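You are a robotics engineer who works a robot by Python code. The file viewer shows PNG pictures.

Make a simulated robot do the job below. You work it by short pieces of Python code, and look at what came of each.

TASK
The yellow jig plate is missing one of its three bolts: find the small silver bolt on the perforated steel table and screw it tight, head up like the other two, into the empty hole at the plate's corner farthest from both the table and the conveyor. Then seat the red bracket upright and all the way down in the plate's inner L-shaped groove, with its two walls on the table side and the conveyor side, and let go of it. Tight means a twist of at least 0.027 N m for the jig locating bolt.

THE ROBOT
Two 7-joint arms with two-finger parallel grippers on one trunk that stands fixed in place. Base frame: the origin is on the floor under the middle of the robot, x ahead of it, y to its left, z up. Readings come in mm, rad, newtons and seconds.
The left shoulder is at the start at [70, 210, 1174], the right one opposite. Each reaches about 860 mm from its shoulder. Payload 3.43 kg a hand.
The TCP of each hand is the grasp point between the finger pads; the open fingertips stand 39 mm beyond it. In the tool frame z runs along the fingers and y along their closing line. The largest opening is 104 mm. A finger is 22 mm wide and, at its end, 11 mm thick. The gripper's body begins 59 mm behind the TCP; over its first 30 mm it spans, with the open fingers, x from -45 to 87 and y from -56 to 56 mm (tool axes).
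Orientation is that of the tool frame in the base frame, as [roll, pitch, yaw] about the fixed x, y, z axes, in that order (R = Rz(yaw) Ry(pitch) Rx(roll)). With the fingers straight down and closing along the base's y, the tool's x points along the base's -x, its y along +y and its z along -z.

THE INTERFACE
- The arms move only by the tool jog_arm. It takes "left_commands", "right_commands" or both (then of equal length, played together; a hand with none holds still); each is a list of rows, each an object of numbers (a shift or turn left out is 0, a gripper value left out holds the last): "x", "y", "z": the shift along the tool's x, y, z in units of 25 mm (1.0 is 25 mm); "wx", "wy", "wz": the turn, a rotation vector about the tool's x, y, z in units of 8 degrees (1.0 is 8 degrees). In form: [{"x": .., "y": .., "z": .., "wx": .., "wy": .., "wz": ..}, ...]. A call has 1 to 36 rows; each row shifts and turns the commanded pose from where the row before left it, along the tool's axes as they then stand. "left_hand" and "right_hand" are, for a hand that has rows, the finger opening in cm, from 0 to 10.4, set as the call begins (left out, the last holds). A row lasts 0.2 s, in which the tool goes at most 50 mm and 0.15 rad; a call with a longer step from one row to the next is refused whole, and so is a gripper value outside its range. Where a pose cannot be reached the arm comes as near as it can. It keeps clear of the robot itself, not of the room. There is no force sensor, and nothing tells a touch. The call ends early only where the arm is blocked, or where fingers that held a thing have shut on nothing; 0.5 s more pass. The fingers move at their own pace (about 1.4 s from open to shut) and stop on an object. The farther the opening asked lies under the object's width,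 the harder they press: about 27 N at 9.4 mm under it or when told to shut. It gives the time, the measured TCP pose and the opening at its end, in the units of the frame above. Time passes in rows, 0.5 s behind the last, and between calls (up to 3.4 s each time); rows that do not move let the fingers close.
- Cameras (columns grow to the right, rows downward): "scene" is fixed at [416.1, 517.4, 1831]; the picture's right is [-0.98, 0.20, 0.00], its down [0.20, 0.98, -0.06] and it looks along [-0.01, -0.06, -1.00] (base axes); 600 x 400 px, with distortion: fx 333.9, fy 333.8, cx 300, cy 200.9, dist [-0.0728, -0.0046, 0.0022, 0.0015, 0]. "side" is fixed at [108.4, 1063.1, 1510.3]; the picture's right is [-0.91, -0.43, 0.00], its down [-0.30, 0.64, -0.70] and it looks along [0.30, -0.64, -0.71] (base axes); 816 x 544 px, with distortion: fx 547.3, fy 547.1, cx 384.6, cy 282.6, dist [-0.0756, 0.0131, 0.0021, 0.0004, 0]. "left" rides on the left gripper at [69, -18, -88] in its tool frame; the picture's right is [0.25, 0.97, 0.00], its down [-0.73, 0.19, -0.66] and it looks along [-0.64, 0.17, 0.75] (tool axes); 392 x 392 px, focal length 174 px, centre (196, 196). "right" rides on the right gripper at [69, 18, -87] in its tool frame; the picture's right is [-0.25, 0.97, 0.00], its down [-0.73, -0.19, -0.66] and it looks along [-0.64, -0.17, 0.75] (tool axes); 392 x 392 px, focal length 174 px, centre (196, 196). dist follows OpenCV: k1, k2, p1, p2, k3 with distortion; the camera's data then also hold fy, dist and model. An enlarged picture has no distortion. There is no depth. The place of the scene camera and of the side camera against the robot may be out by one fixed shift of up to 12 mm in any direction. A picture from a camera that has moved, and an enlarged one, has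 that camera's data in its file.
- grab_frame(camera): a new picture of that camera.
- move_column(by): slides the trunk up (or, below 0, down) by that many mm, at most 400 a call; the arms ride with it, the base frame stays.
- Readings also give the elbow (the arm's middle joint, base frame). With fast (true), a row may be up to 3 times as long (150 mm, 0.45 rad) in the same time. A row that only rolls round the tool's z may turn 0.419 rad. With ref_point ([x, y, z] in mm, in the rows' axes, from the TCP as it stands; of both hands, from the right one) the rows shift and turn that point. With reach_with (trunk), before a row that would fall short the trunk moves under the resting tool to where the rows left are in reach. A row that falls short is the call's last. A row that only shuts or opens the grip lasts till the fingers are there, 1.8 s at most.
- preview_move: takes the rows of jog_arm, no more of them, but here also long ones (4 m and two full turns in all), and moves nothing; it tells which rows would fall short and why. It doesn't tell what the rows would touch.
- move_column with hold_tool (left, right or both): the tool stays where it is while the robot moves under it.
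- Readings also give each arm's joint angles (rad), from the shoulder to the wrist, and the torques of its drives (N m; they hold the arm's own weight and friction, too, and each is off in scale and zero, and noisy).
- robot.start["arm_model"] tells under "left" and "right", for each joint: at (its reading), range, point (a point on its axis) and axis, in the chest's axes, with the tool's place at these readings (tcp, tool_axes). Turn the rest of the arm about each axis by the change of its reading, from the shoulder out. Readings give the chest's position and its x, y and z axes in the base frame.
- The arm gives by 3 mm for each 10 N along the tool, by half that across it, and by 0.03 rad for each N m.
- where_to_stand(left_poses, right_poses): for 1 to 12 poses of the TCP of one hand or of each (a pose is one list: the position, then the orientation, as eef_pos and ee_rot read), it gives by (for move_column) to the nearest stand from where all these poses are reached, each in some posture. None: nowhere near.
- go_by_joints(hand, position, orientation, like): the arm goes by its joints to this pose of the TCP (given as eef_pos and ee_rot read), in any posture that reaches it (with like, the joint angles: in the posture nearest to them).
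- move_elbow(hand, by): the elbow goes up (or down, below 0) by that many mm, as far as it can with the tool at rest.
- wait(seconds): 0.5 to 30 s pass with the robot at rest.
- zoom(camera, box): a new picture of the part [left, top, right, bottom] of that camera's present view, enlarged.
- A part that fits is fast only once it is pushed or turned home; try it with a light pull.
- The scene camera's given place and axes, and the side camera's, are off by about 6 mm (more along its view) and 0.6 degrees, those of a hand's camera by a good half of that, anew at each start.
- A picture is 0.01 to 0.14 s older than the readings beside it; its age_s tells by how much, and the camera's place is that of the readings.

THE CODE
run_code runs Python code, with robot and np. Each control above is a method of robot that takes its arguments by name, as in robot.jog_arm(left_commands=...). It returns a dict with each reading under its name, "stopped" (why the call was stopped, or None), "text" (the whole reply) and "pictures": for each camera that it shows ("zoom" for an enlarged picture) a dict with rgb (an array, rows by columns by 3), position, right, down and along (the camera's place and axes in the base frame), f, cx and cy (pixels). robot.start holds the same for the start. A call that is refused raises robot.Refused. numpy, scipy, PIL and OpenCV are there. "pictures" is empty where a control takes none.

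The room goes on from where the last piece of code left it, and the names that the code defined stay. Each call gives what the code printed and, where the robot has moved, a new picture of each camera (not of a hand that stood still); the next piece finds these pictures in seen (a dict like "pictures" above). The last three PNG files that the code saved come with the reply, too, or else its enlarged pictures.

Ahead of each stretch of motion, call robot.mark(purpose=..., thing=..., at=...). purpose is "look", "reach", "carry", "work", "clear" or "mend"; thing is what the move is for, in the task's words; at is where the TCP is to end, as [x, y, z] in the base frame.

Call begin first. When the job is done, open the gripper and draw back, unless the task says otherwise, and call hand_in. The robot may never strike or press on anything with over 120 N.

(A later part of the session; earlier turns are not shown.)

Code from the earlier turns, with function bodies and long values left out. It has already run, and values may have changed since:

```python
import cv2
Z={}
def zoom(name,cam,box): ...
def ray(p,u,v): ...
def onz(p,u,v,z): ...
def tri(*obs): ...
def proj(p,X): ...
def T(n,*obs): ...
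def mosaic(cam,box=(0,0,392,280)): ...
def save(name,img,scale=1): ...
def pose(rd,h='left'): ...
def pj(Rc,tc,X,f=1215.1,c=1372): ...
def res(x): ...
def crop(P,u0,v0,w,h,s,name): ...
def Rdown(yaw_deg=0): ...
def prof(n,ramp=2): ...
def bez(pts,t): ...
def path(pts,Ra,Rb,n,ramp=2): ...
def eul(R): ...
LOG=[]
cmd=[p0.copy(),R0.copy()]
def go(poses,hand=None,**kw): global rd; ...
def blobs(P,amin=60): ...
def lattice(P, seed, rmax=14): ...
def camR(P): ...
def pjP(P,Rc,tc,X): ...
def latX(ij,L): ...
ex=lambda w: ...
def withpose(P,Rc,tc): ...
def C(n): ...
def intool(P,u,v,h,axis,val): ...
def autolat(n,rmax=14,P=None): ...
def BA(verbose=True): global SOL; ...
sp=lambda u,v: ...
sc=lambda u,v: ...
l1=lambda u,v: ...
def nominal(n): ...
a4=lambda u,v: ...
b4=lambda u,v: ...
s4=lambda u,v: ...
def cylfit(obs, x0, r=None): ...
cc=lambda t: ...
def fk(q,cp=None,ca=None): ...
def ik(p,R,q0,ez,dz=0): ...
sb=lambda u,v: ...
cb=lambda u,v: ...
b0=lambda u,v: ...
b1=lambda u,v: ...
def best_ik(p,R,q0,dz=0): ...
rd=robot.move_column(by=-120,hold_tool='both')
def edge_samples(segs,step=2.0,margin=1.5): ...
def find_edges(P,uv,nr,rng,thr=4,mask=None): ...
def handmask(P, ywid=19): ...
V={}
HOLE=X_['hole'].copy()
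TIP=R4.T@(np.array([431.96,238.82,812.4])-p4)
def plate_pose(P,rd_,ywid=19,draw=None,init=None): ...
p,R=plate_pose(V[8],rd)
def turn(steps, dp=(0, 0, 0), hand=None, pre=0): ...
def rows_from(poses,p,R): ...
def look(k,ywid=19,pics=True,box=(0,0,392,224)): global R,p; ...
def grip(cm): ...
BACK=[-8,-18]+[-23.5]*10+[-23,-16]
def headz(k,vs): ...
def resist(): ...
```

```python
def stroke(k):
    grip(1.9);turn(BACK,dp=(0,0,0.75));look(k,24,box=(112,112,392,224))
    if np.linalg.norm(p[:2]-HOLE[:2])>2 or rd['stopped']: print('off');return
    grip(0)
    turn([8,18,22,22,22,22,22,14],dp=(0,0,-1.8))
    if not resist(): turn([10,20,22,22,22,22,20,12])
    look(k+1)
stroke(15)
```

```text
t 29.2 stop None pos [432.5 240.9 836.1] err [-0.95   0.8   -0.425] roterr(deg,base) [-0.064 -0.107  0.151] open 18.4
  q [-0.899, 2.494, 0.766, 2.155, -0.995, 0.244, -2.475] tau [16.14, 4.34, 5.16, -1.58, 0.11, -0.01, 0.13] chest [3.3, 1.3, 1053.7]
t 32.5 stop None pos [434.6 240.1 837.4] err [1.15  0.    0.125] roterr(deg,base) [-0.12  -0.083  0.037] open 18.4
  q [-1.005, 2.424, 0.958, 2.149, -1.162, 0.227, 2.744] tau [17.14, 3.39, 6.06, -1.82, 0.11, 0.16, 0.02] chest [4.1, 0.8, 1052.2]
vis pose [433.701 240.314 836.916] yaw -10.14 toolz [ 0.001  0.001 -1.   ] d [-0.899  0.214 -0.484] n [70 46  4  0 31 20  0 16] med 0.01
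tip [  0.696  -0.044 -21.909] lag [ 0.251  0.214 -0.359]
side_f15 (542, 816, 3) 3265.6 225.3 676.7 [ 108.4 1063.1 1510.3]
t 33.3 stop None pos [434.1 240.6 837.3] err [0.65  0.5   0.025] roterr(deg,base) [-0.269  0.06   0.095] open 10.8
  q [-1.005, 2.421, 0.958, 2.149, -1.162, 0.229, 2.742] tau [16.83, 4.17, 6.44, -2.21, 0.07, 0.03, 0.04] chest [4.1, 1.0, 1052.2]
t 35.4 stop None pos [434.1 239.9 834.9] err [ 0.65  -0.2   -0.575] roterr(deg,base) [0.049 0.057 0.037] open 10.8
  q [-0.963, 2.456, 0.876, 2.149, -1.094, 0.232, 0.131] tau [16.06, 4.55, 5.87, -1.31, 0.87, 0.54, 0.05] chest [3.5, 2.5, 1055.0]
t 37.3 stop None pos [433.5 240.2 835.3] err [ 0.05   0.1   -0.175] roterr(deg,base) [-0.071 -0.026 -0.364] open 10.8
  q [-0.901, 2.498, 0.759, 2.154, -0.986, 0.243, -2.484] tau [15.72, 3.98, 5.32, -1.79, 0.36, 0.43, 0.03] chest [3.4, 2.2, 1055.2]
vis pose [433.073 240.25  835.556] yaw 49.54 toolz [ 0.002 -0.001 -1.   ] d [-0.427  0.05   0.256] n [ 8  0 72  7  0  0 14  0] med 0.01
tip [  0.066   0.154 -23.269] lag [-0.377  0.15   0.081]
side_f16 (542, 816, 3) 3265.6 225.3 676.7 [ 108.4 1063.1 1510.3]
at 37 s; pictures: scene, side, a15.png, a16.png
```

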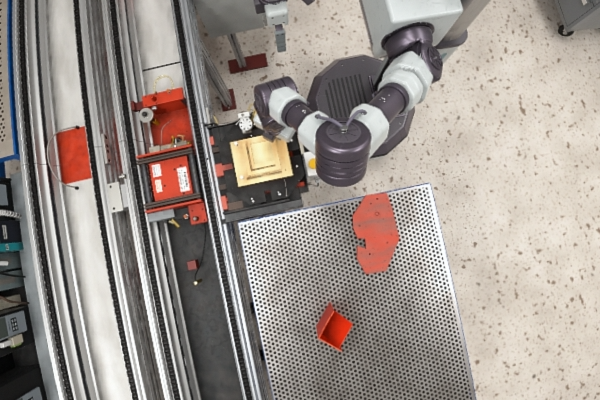

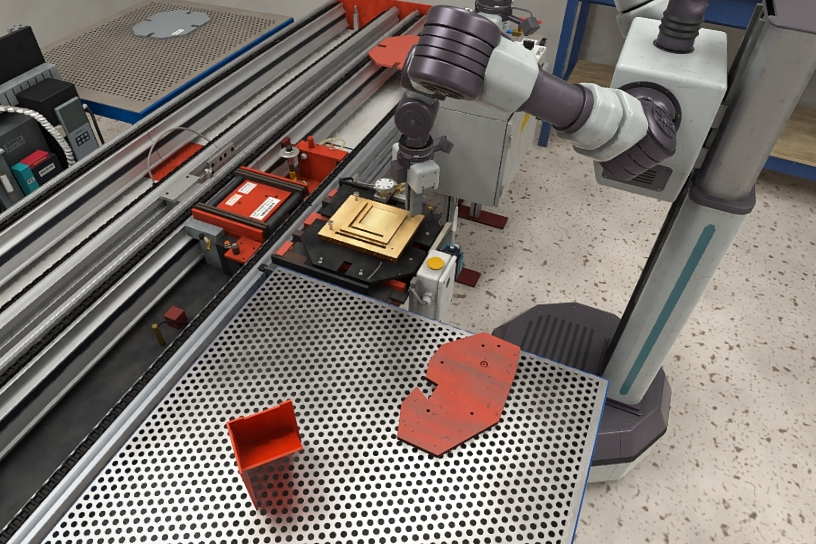

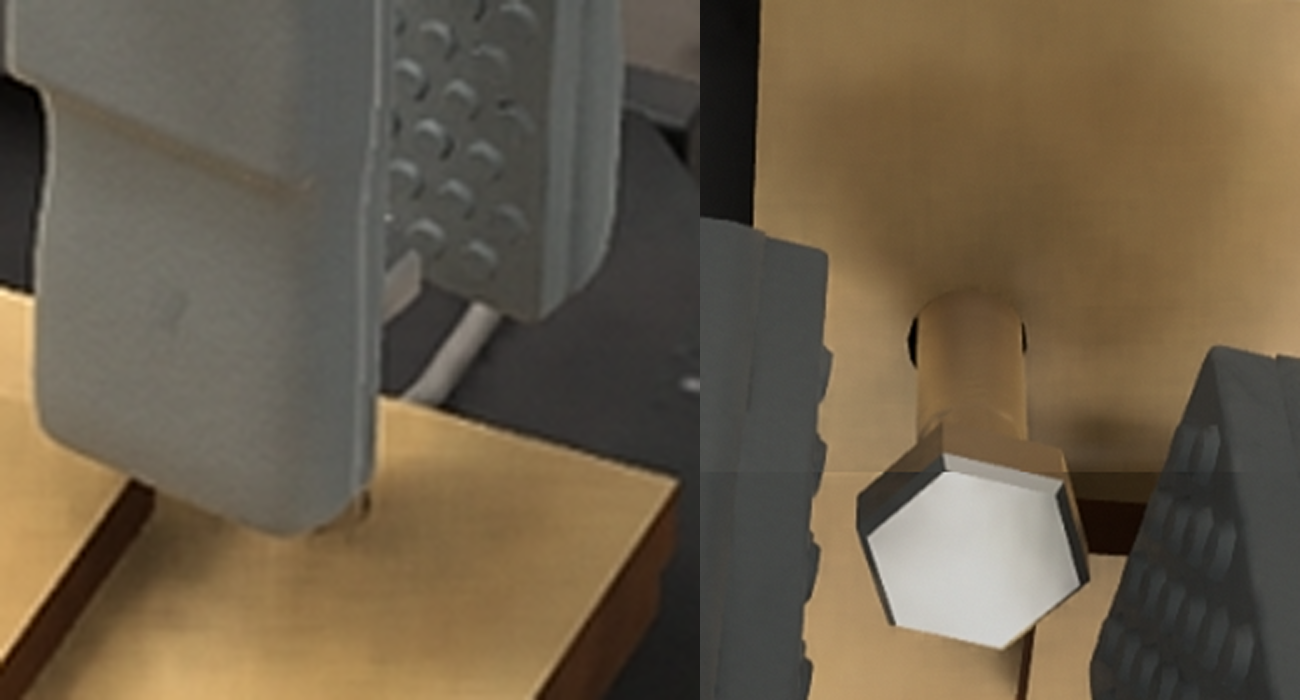

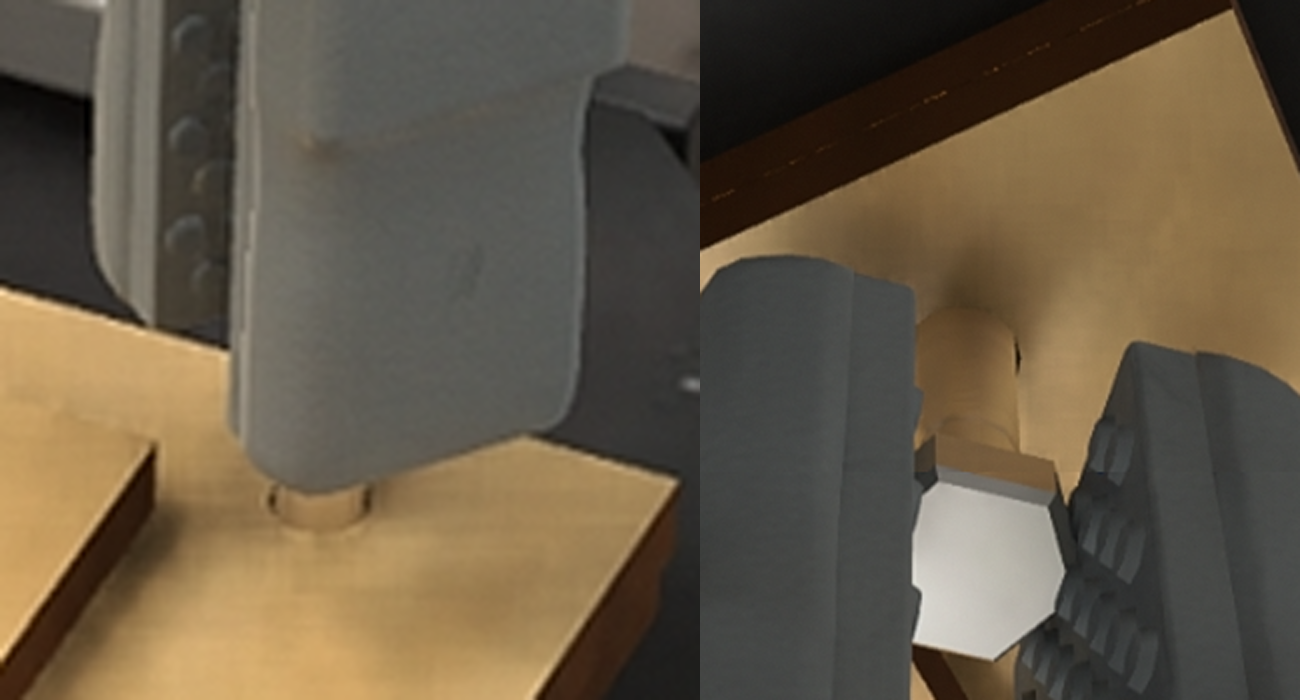

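```python
headz(15,[(947,470),(1056,495),(1080,585),(1002,648),(897,624),(868,537)])
headz(12,[(939,477),(996,656)]);headz(14,[(941,469),(999,645)]);headz(16,[(937,481),(994,659)]);headz(10,[(938,476),(996,655)])
headz(12,[(1049,502),(914,641)][:1]+[(939,477),(996,656),(1066,570)])
save('a.png',np.hstack([V[k]['rgb'][1070:1290,1340:1470] for k in(12,14,16)]),4)
```

```text
head [600.211 409.206 827.95 ] [23.81  15.482 13.781 24.747 15.344 14.135] [33.774  1.583 11.712 34.04  59.932  9.689]
head [433.401 240.322 823.   ] [5.64 5.64] [20.178 20.178]
head [433.314 240.342 822.2  ] [5.57 5.57] [20.266 20.266]
head [433.397 240.32  821.25 ] [5.632 5.632] [19.654 19.654]
Traceback (most recent call last):
  File "code43", line 2, in <module>
    headz(12,[(939,477),(996,656)]);headz(14,[(941,469),(999,645)]);headz(16,[(937,481),(994,659)]);headz(10,[(938,476),(996,655)])
                                                                                                    ~~~~~^^^^^^^^^^^^^^^^^^^^^^^^^^
  File "code41", line 2, in headz
    p,R=V[k]['tool'];P=withpose(V[k],R@SOL['Rc'],p+R@SOL['tc'])
        ~~~~^^^^^^^^
KeyError: 'tool'
at 37 s; pictures: none, as the robot has not moved
```

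```python
def headz(k,vs):
    p,R=V[k]['tool'];P=withpose(V[k],R@SOL['Rc'],p+R@SOL['tc']);P['cx']=P['cy']=1372
    zs=np.arange(812,828,.05);E=[]
    for z in zs:
        c=np.array([onz(P,1260+(u-700)/2,940+v/2,z) for u,v in vs]);E.append(np.linalg.norm(c.mean(0)[:2]-HOLE[:2]))
    z=zs[np.argmin(E)];c=np.array([onz(P,1260+(u-700)/2,940+v/2,z) for u,v in vs]);d=c-c.mean(0)
    print('head',c.mean(0),np.linalg.norm(d,axis=1),np.degrees(np.arctan2(d[:,1],d[:,0]))%60)
headz(15,[(947,470),(1056,495),(1080,585),(1002,648),(897,624),(868,537)])
def stroke(k):
    grip(1.9);turn(BACK,dp=(0,0,0.95));look(k,24,box=(112,112,392,224))
    if np.linalg.norm(p[:2]-HOLE[:2])>2 or rd['stopped']: print('off');return
    grip(0)
    turn([8,18,22,22,22,22,22,14],dp=(0,0,-1.7))
    if not resist(): turn([10,20,22,22,22,22,20,12])
    look(k+1)
stroke(17)
```

```text
head [433.383 240.511 822.35 ] [5.577 5.599 5.579 5.629 5.581 5.596] [19.531 19.3   19.401 19.736 18.879 19.42 ]
t 37.9 stop None pos [433.3 239.4 834.9] err [-0.15  -0.7   -0.575] roterr(deg,base) [-0.246  0.121 -0.078] open 18.4
  q [-0.902, 2.498, 0.757, 2.155, -0.986, 0.241, -2.478] tau [16.32, 4.11, 5.84, -2.27, 0.11, 0.13, 0.08] chest [3.7, 2.3, 1055.2]
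t 41.2 stop None pos [432.8 240.5 835.8] err [-0.65   0.4   -0.625] roterr(deg,base) [-0.063 -0.152  0.21 ] open 18.4
  q [-1.021, 2.419, 0.976, 2.149, -1.176, 0.22, 2.744] tau [17.09, 3.32, 5.49, -2.2, 0.2, 0.16, 0.1] chest [3.6, 2.2, 1054.6]
vis pose [433.295 240.298 836.253] yaw -10.13 toolz [-0.001  0.    -1.   ] d [ 0.495 -0.202  0.453] n [70 45  4  0 31 19  0 16] med 0.0
tip [  0.214  -0.118 -22.573] lag [-0.155  0.198 -0.172]
side_f17 (542, 816, 3) 3265.6 225.3 676.7 [ 108.4 1063.1 1510.3]
t 41.9 stop None pos [432.7 240.7 835.6] err [-0.75   0.6   -0.825] roterr(deg,base) [-0.186 -0.13   0.324] open 10.8
  q [-1.021, 2.417, 0.976, 2.149, -1.176, 0.222, 2.744] tau [16.56, 3.9, 6.58, -2.03, 0.08, 0.09, -0.07] chest [3.7, 2.3, 1054.5]
t 44.1 stop None pos [434.7 241.9 835. ] err [1.25  1.8   0.275] roterr(deg,base) [-0.103 -0.058 -0.307] open 10.8
  q [-0.953, 2.456, 0.859, 2.15, -1.077, 0.234, 0.126] tau [15.42, 3.76, 4.9, -0.93, 0.28, 0.18, 0.08] chest [3.3, 0.3, 1054.5]
t 46.1 stop None pos [434.5 241.6 834.5] err [ 1.05   1.5   -0.225] roterr(deg,base) [-0.246  0.122 -0.249] open 10.8
  q [-0.895, 2.501, 0.752, 2.15, -0.981, 0.248, -2.485] tau [16.15, 4.72, 5.0, -2.55, 0.43, -0.01, 0.11] chest [2.9, 0.9, 1054.2]
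vis pose [433.35  240.363 835.035] yaw 49.49 toolz [-0.002 -0.003 -1.   ] d [-1.15  -1.237  0.535] n [ 8  0 72  7  0  0 13  0] med 0.01
tip [  0.139   0.126 -23.791] lag [-0.1    0.263  0.31 ]
side_f18 (542, 816, 3) 3265.6 225.3 676.7 [ 108.4 1063.1 1510.3]
at 46 s; pictures: scene, side, a17.png, a18.png
```

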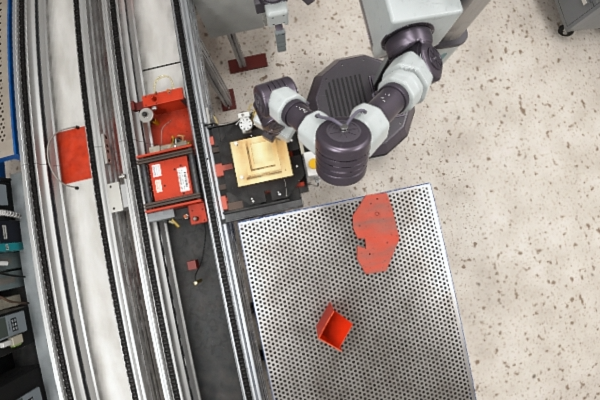

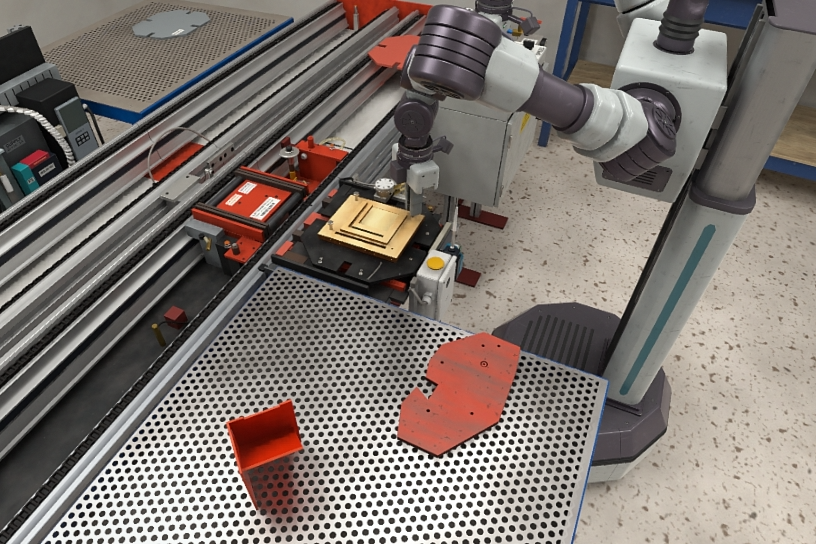

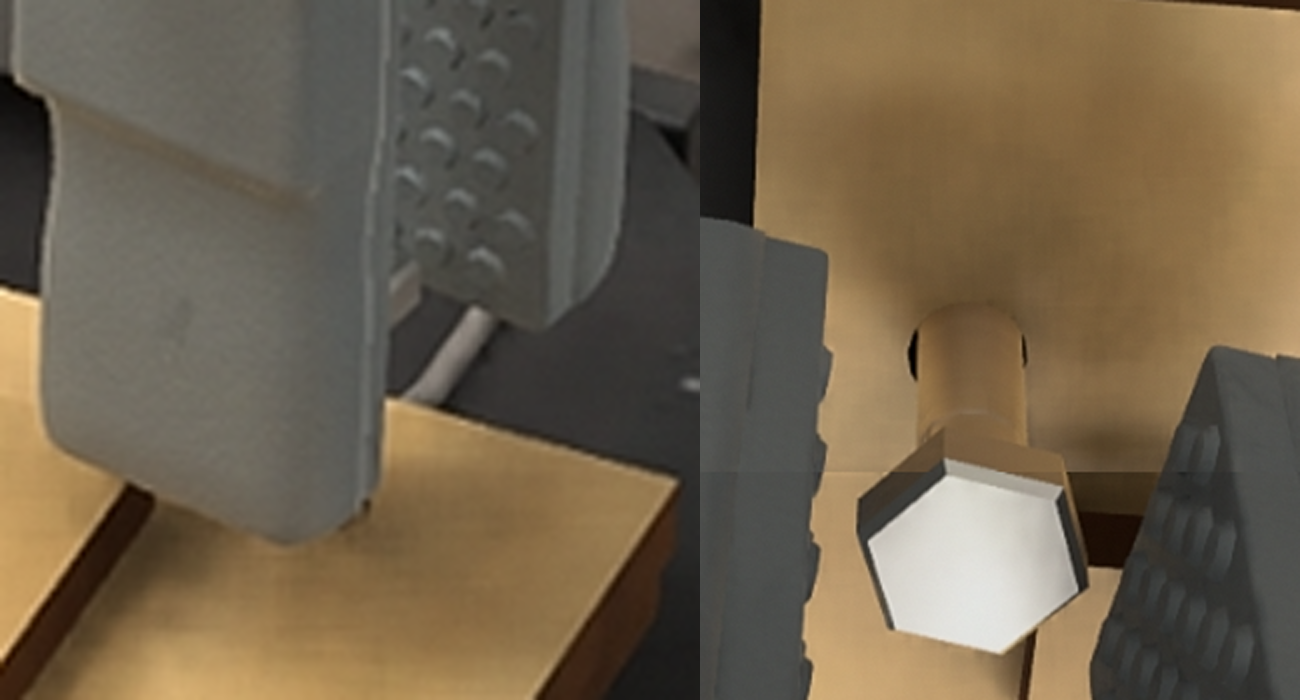

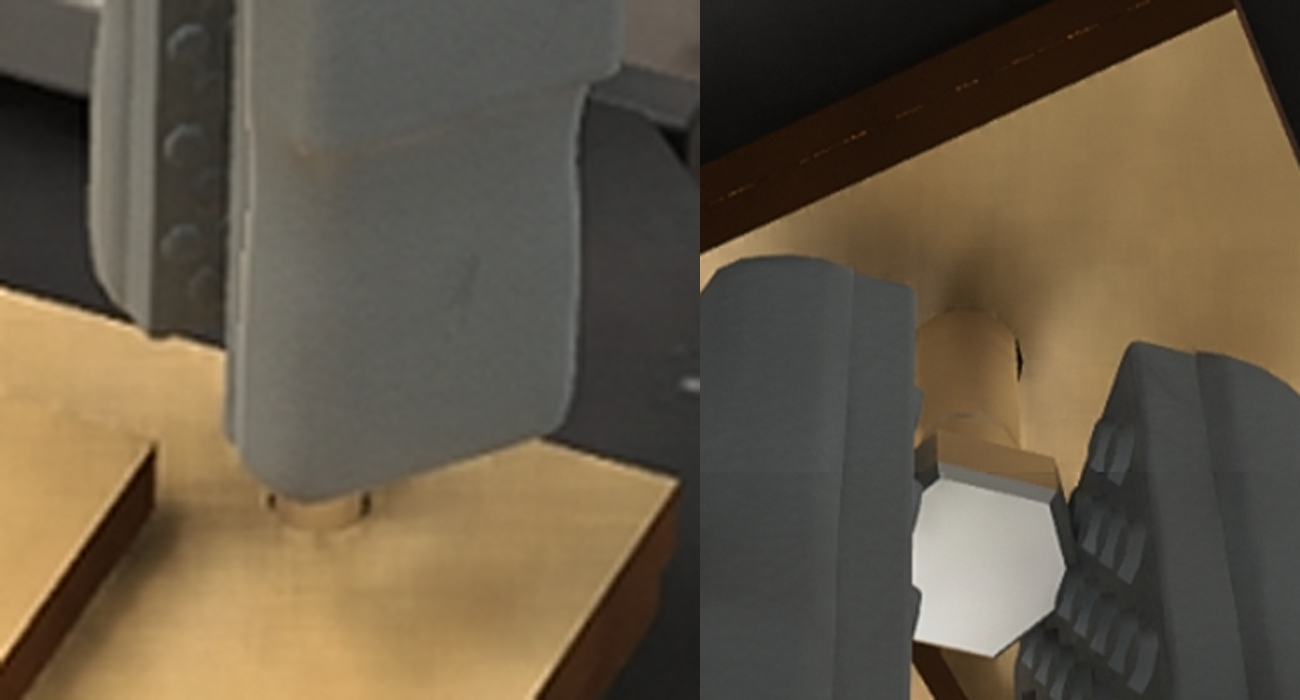

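```python
headz(17,[(948,474),(1056,501),(1079,591),(1001,653),(895,628),(868,541)]);headz(18,[(940,477),(996,656)])
```

```text
head [433.38  240.496 821.5  ] [5.627 5.593 5.594 5.654 5.623 5.603] [18.674 18.651 18.657 19.449 17.985 18.889]
head [433.428 240.279 820.7  ] [5.634 5.634] [19.356 19.356]
at 46 s; pictures: none, as the robot has not moved
```

```python
stroke(19)
```

```text
t 46.7 stop None pos [434.1 240.1 833.7] err [ 0.65   0.    -1.025] roterr(deg,base) [-0.256 -0.245 -0.021] open 18.3
  q [-0.897, 2.498, 0.752, 2.155, -0.979, 0.237, -2.478] tau [16.99, 3.52, 5.58, -1.52, 0.18, -0.03, 0.15] chest [3.1, 1.4, 1052.8]
t 50.1 stop None pos [431.6 240.3 834.1] err [-1.85   0.2   -1.575] roterr(deg,base) [-0.279  0.004 -0.077] open 18.3
  q [-1.018, 2.419, 0.969, 2.15, -1.169, 0.222, 2.742] tau [16.93, 3.34, 6.2, -1.16, 0.17, 0.26, 0.04] chest [3.0, 1.4, 1053.0]
vis pose [432.766 240.306 835.249] yaw -10.25 toolz [-0.001 -0.001 -1.   ] d [1.166 0.006 1.149] n [70 44  3  0 31 19  0 16] med 0.01
tip [ -0.352  -0.198 -23.577] lag [-0.684  0.206 -0.426]
side_f19 (542, 816, 3) 3265.6 225.3 676.7 [ 108.4 1063.1 1510.3]
t 50.9 stop None pos [434.  240.8 836. ] err [0.55  0.7   0.325] roterr(deg,base) [-0.371  0.137 -0.02 ] open 10.8
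  q [-1.018, 2.419, 0.969, 2.147, -1.169, 0.223, 2.74] tau [17.29, 3.46, 6.49, -1.44, 0.18, 0.1, 0.0] chest [3.2, 1.5, 1052.9]
t 53.0 stop None pos [434.1 240.7 835.5] err [0.65  0.6   1.525] roterr(deg,base) [-0.026 -0.274 -0.192] open 10.8
  q [-0.958, 2.457, 0.864, 2.152, -1.08, 0.225, 0.133] tau [15.66, 3.94, 5.58, -1.33, 1.01, 0.3, 0.01] chest [3.6, 2.1, 1054.4]
t 55.2 stop None pos [434.6 240.4 834.5] err [1.15  0.3   0.525] roterr(deg,base) [-0.115  0.011 -0.421] open 10.8
  q [-0.904, 2.494, 0.764, 2.155, -0.991, 0.237, -2.485] tau [15.66, 4.15, 4.68, -1.62, 0.25, 0.29, 0.03] chest [3.9, 1.8, 1054.2]
vis pose [433.241 240.371 834.189] yaw 49.43 toolz [ 0.001 -0.002 -1.   ] d [-1.359 -0.029 -0.311] n [ 8  0 71  7  0  0 13  0] med 0.02
tip [  0.215   0.237 -24.636] lag [-0.209  0.271  0.214]
side_f20 (542, 816, 3) 3265.6 225.3 676.7 [ 108.4 1063.1 1510.3]
at 55 s; pictures: scene, side, a19.png, a20.png
```

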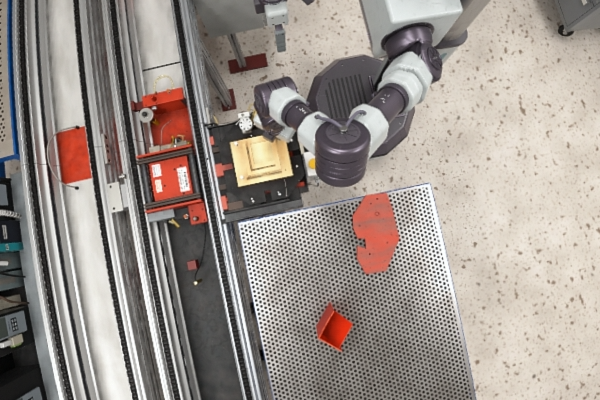

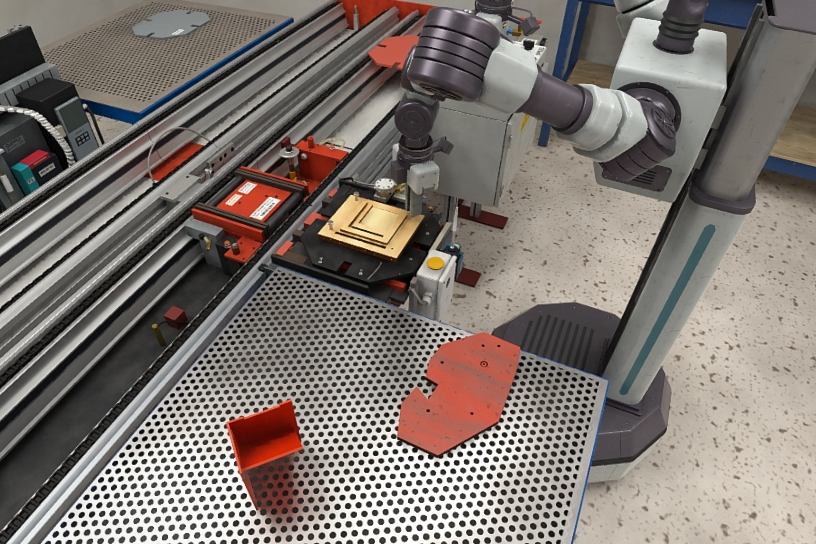

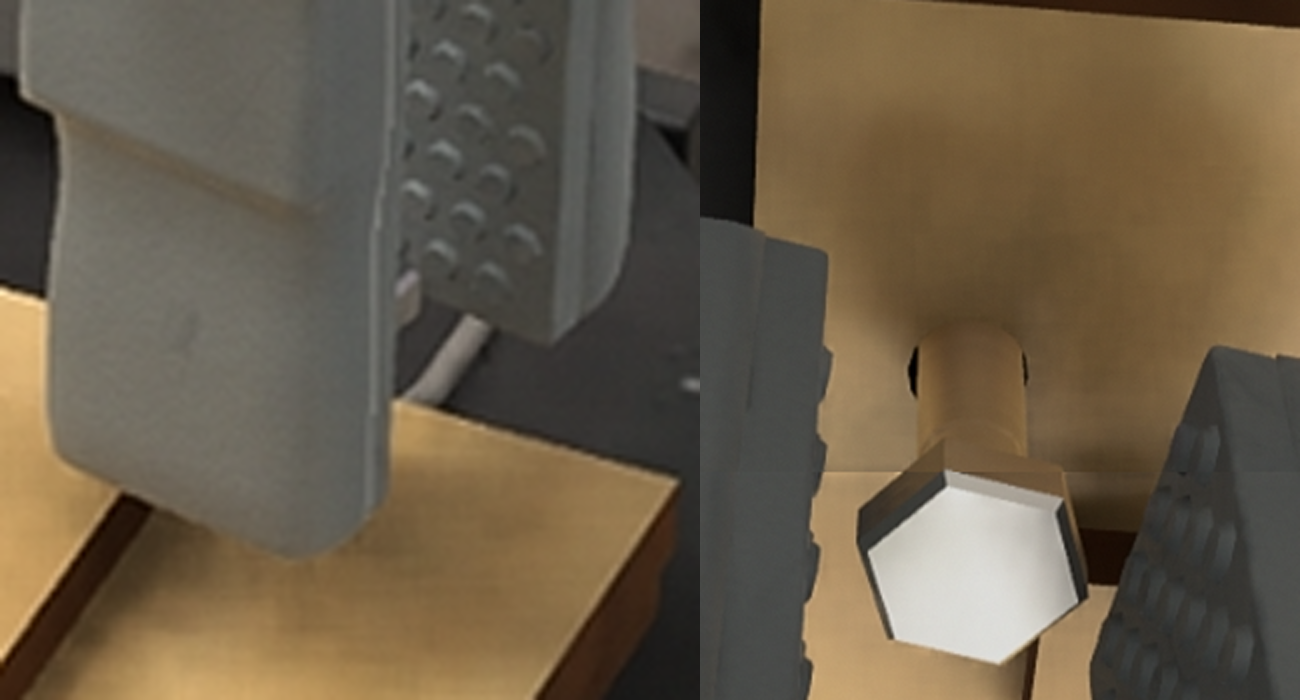

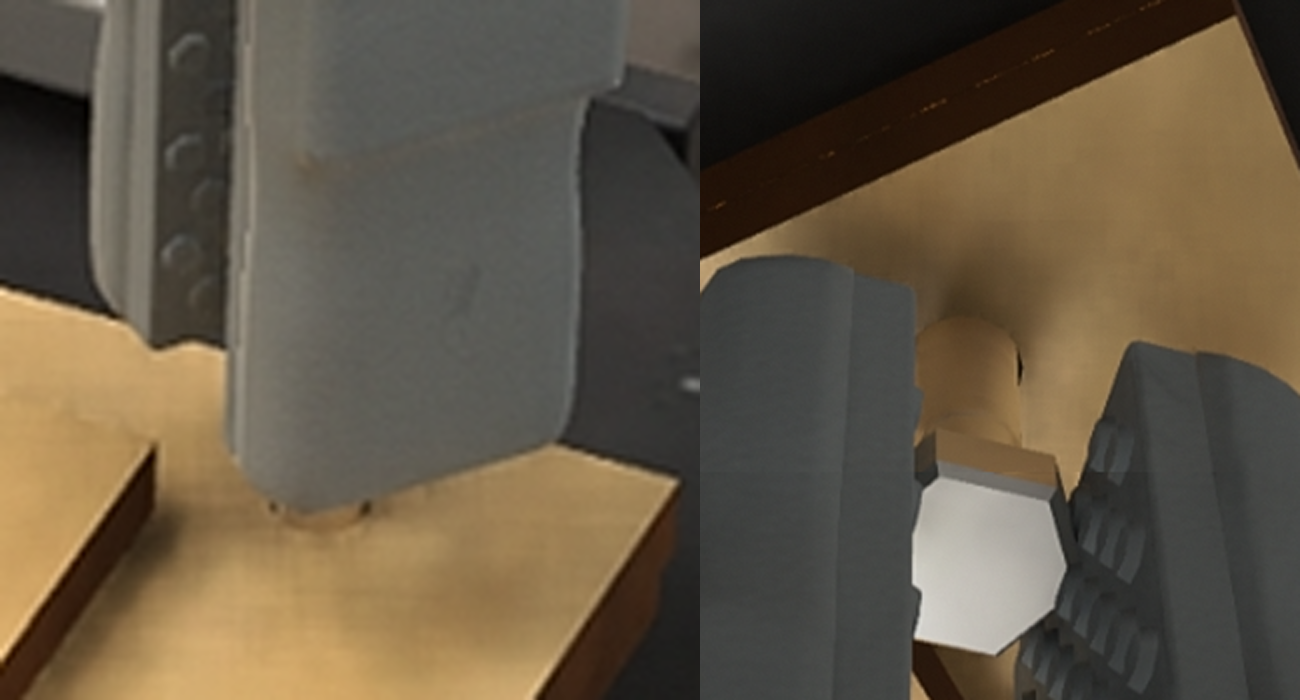

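```python
headz(19,[(948,485),(1056,511),(1079,602),(1000,663),(894,638),(867,551)]);headz(20,[(939,475),(996,654)])
def stroke2(k):
    grip(1.9);turn(BACK,dp=(0,0,0.95));look(k,24,box=(112,112,392,224))
    if np.linalg.norm(p[:2]-HOLE[:2])>2 or rd['stopped']: print('off');return
    grip(0)
    turn([8,16,16,16,16,16,12],dp=(0,0,-1.6))
    for i in range(2):
        if not resist(): turn([10,16,16,16,16,16,10])
    look(k+1)
stroke2(21)
```

```text
head [433.403 240.505 820.6  ] [5.61  5.648 5.645 5.654 5.652 5.645] [18.359 18.608 18.217 19.086 17.644 18.654]
head [433.392 240.317 819.65 ] [5.653 5.653] [19.528 19.528]
t 55.7 stop None pos [433.9 240.1 832.6] err [ 0.45   0.    -1.375] roterr(deg,base) [-0.27  -0.083 -0.25 ] open 18.3
  q [-0.906, 2.492, 0.764, 2.155, -0.991, 0.237, -2.48] tau [16.79, 3.52, 5.65, -1.74, 0.13, 0.08, 0.04] chest [3.9, 1.9, 1054.1]
t 58.9 stop None pos [434.2 241.2 835.4] err [0.75  1.1   0.475] roterr(deg,base) [-0.279  0.004 -0.02 ] open 18.3
  q [-1.016, 2.421, 0.962, 2.147, -1.164, 0.22, 2.742] tau [17.36, 4.67, 5.82, -2.52, 0.08, 0.18, 0.04] chest [3.9, 1.8, 1053.9]
vis pose [433.469 240.818 834.414] yaw -10.19 toolz [-0.001 -0.002 -1.   ] d [-0.731 -0.382 -0.986] n [70 44  3  0 31 18  0 16] med 0.01
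tip [  0.394   0.297 -24.411] lag [ 0.019  0.718 -0.511]
side_f21 (542, 816, 3) 3265.6 225.3 676.7 [ 108.4 1063.1 1510.3]
t 59.7 stop None pos [434.  241.1 835.3] err [0.55  1.    0.375] roterr(deg,base) [-0.279  0.004 -0.02 ] open 10.8
  q [-1.016, 2.421, 0.962, 2.147, -1.164, 0.222, 2.74] tau [16.33, 3.63, 6.39, -1.89, -0.07, 0.0, 0.1] chest [3.2, 0.9, 1053.3]
t 61.5 stop None pos [434.1 241.  835. ] err [0.65  0.9   1.675] roterr(deg,base) [-0.034 -0.025 -0.287] open 10.8
  q [-0.976, 2.445, 0.895, 2.15, -1.108, 0.227, 1.0] tau [15.62, 4.44, 5.96, -0.67, 0.8, 0.53, 0.04] chest [3.2, 1.1, 1053.0]
t 63.4 stop None pos [434.  241.4 833.1] err [ 0.55   1.3   -0.225] roterr(deg,base) [-0.229 -0.15  -0.04 ] open 10.8
  q [-0.941, 2.468, 0.824, 2.152, -1.045, 0.229, -0.742] tau [15.74, 3.53, 5.08, -1.39, 0.27, 0.25, 0.02] chest [4.1, 0.9, 1056.1]
t 65.1 stop None pos [433.9 241.3 832.8] err [ 0.45   1.2   -0.525] roterr(deg,base) [-0.37   0.152 -0.307] open 10.8
  q [-0.901, 2.499, 0.752, 2.15, -0.981, 0.243, -2.484] tau [16.55, 4.01, 5.3, -2.17, 0.37, -0.03, -0.01] chest [3.0, 0.4, 1053.9]
vis pose [433.437 240.465 833.372] yaw 49.63 toolz [-0.001 -0.005 -1.   ] d [-0.463 -0.835  0.572] n [ 7  0 71  7  0  0 12  0] med 0.01
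tip [  0.276   0.099 -25.454] lag [-0.013  0.365  0.047]
side_f22 (542, 816, 3) 3265.6 225.3 676.7 [ 108.4 1063.1 1510.3]
at 65 s; pictures: scene, side, a21.png, a22.png
```

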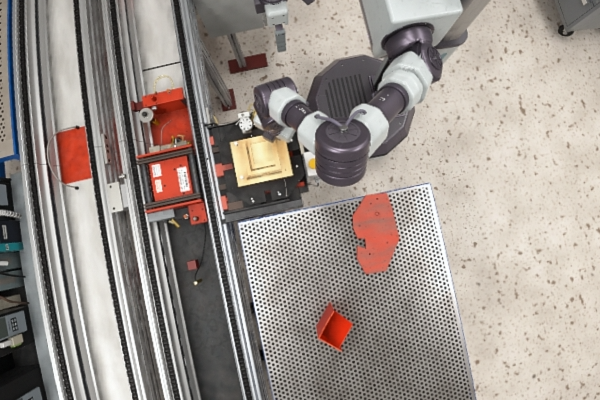

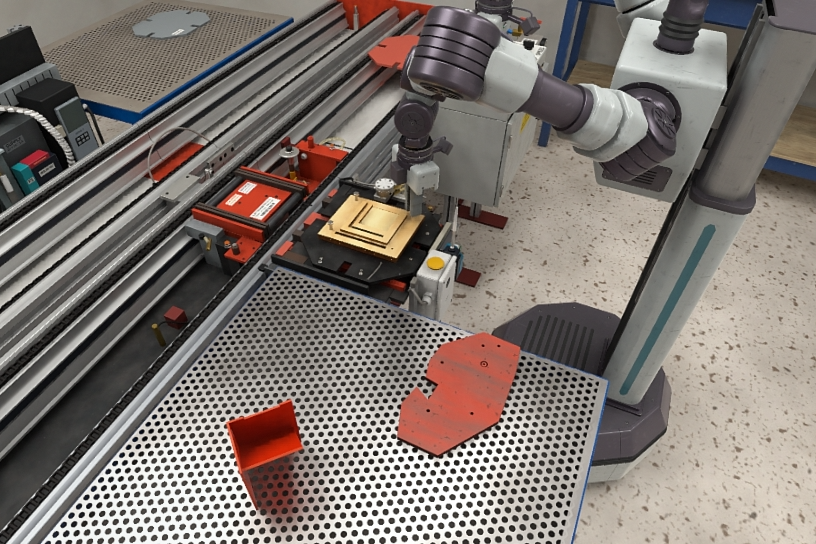

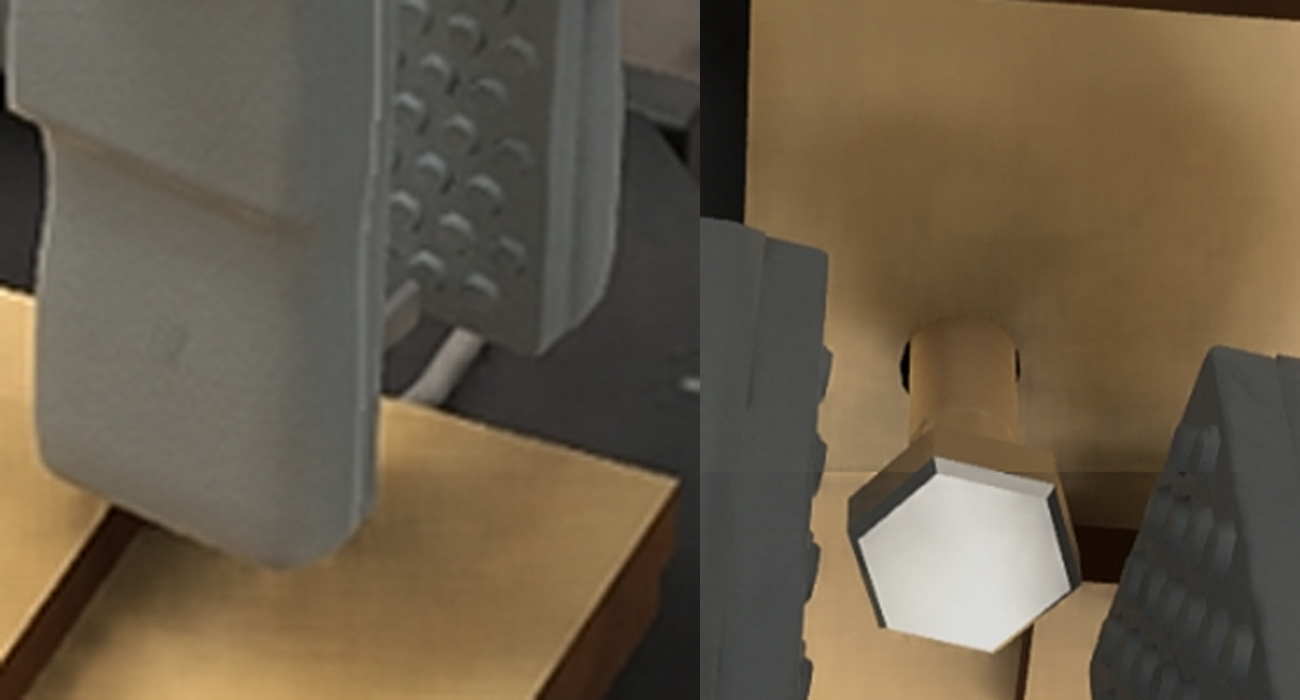

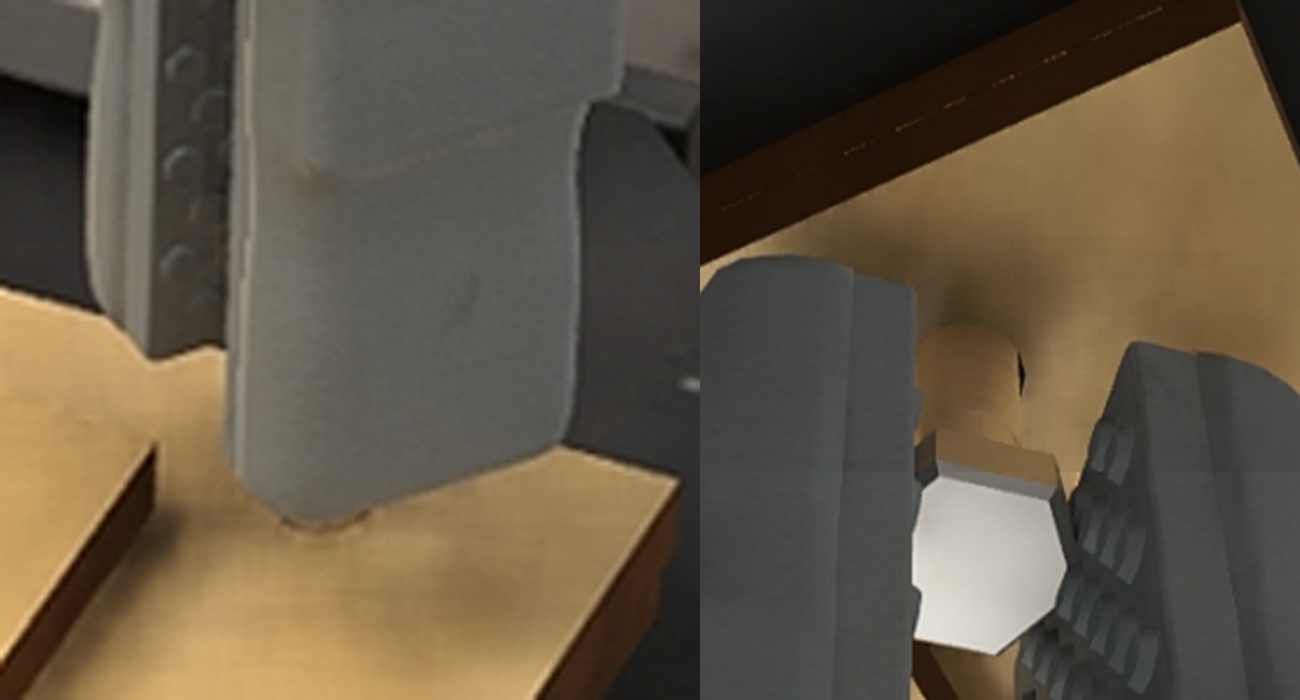

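```python
headz(21,[(939,473),(1047,499),(1069,590),(990,652),(885,626),(858,539)]);headz(22,[(939,475),(996,654)])
```

```text
head [433.411 240.473 819.8  ] [5.571 5.642 5.58  5.652 5.606 5.602] [18.133 18.461 18.332 18.587 17.584 18.611]
head [433.508 240.251 819.   ] [5.628 5.628] [19.766 19.766]
at 65 s; pictures: none, as the robot has not moved
```

```python
stroke2(23)
```

```text
t 66.1 stop None pos [435.1 240.3 833.1] err [ 1.65   0.2   -0.225] roterr(deg,base) [ 0.03  -0.262 -0.021] open 18.0
  q [-0.901, 2.503, 0.752, 2.159, -0.981, 0.23, -2.471] tau [16.82, 3.65, 5.7, -2.11, 0.13, -0.02, 0.02] chest [3.5, 0.4, 1053.9]
t 69.3 stop None pos [432.8 240.9 834.1] err [-0.65   0.8   -0.175] roterr(deg,base) [-0.176 -0.073  0.095] open 18.0
  q [-1.025, 2.419, 0.977, 2.145, -1.178, 0.22, 2.74] tau [17.07, 3.46, 6.09, -1.35, 0.11, 0.06, 0.0] chest [2.8, 0.3, 1052.1]
vis pose [433.942 240.836 834.218] yaw -10.03 toolz [-0.002 -0.    -1.   ] d [ 1.142 -0.064  0.118] n [70 44  3  0 31 18  0 16] med 0.01
tip [  0.792   0.387 -24.608] lag [ 0.492  0.736 -0.057]
side_f23 (542, 816, 3) 3265.6 225.3 676.7 [ 108.4 1063.1 1510.3]
t 70.0 stop None pos [434.  241.2 833.3] err [ 0.55   1.1   -0.975] roterr(deg,base) [-0.279  0.003  0.095] open 10.7
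  q [-1.026, 2.419, 0.976, 2.142, -1.176, 0.218, 2.738] tau [17.45, 3.21, 6.11, -1.26, -0.1, 0.08, 0.04] chest [2.9, 0.1, 1052.1]
t 71.8 stop None pos [433.7 241.4 832. ] err [ 0.25   1.3   -0.675] roterr(deg,base) [ 0.02  -0.045  0.056] open 11.9
  q [-0.991, 2.442, 0.911, 2.15, -1.121, 0.218, 1.005] tau [17.19, 3.89, 6.13, -1.09, 0.1, 0.15, -0.07] chest [3.3, 1.9, 1052.9]
vis pose [433.428 240.026 832.272] yaw -109.88 toolz [ 0.002  0.001 -1.   ] d [-0.272 -1.374  0.272] n [39  0 55  0 35  0 27  0] med 0.24
tip [ -0.074  -0.538 -26.554] lag [-0.022 -0.074 -0.403]
side_f24 (542, 816, 3) 3265.6 225.3 676.7 [ 108.4 1063.1 1510.3]
at 72 s; pictures: scene, left, side, a23.png, a24.png
```

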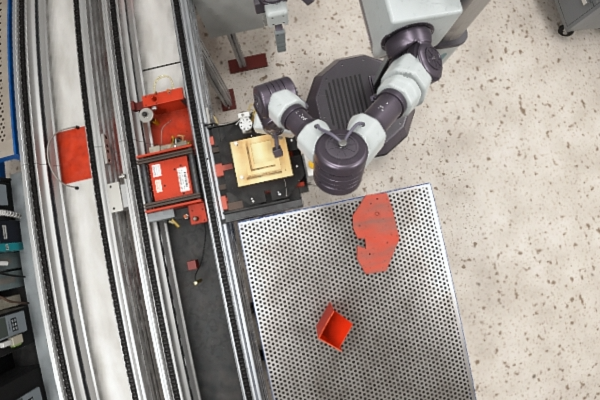

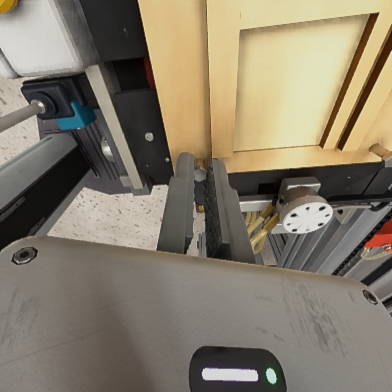

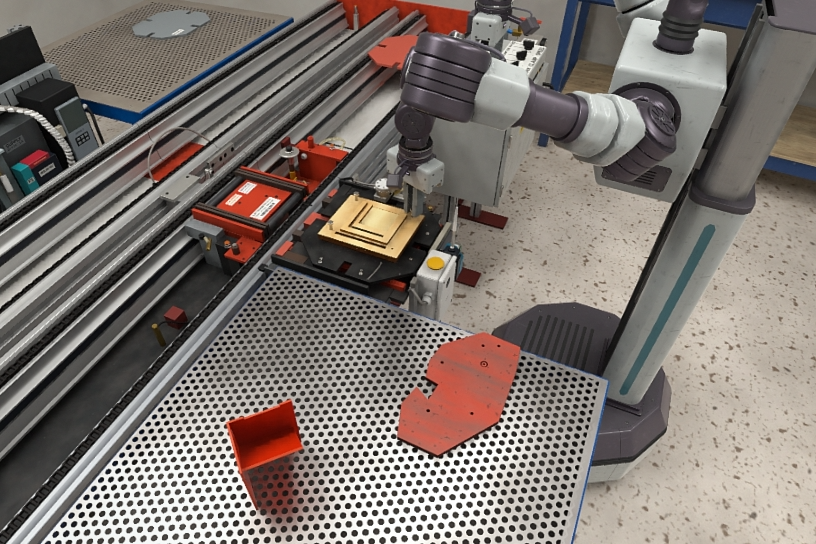

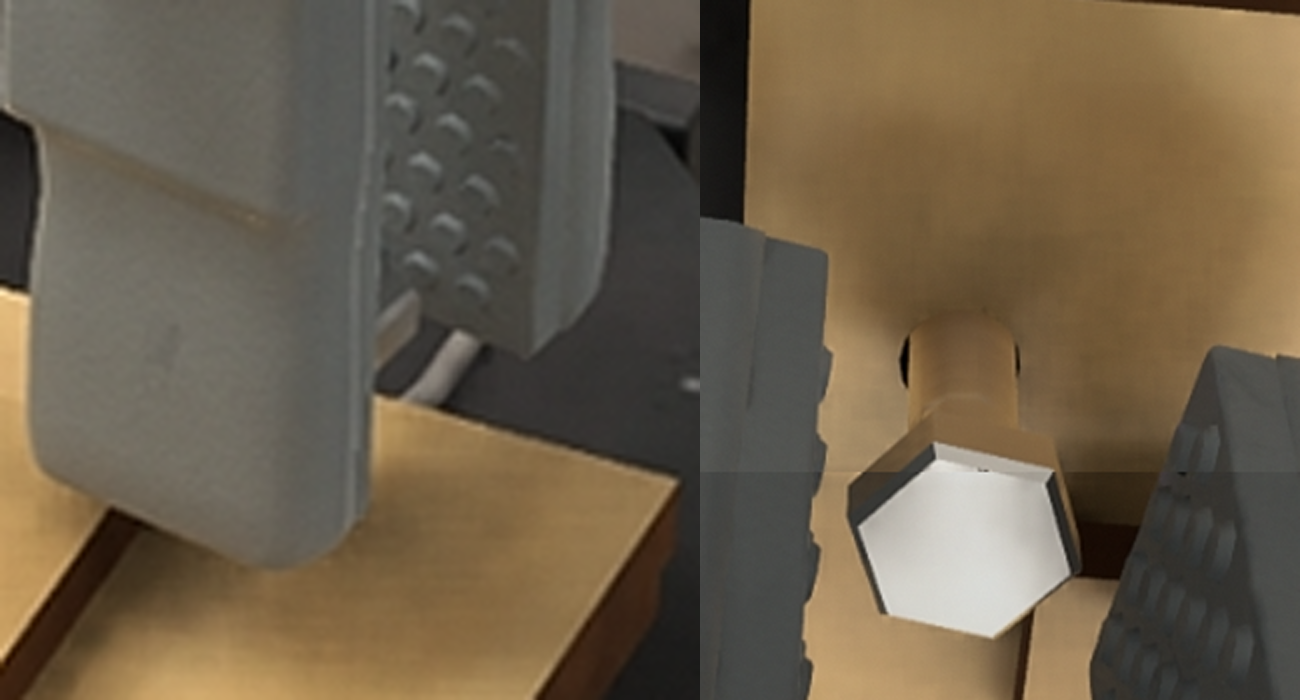

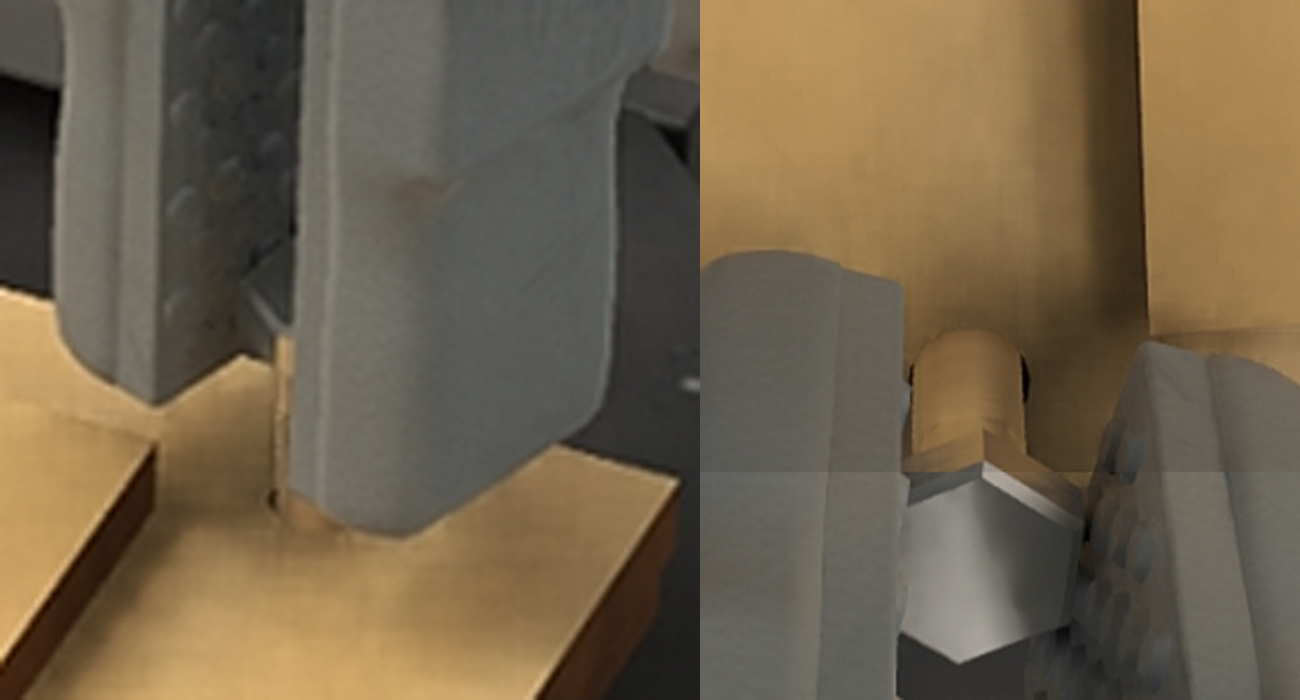

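```python
headz(23,[(936,459),(1046,482),(1071,573),(993,637),(887,614),(857,526)]);headz(24,[(982,476),(961,662)])
print([ (l[2]['left_joint torques'][6]) for l in LOG])
Q=mosaic('left',(168,112,224,224));save('a.png',np.hstack([Q['rgb'][250:540,120:380],V[24]['rgb'][784+250:784+540,1176+120:1176+380]]),2.5)
```

```text
head [433.414 240.49  818.95 ] [5.558 5.68  5.627 5.646 5.653 5.651] [20.116 19.926 20.174 20.252 19.397 19.975]
head [433.48  240.285 818.55 ] [5.655 5.655] [20.05 20.05]
[0.11, 0.04, 0.05, 0.06, 0.06, 0.1, -0.01, 0.1, -0.03, -0.02, 0.05, 0.04, 0.01, 0.06, 0.01, -0.04, 0.13, 0.02, 0.04, 0.05, 0.03, 0.08, 0.1, -0.07, 0.08, 0.11, 0.15, 0.04, 0.0, 0.01, 0.03, 0.04, 0.04, 0.1, 0.04, 0.02, -0.01, 0.02, 0.0, 0.04, -0.07]
at 72 s; pictures: a.png
```

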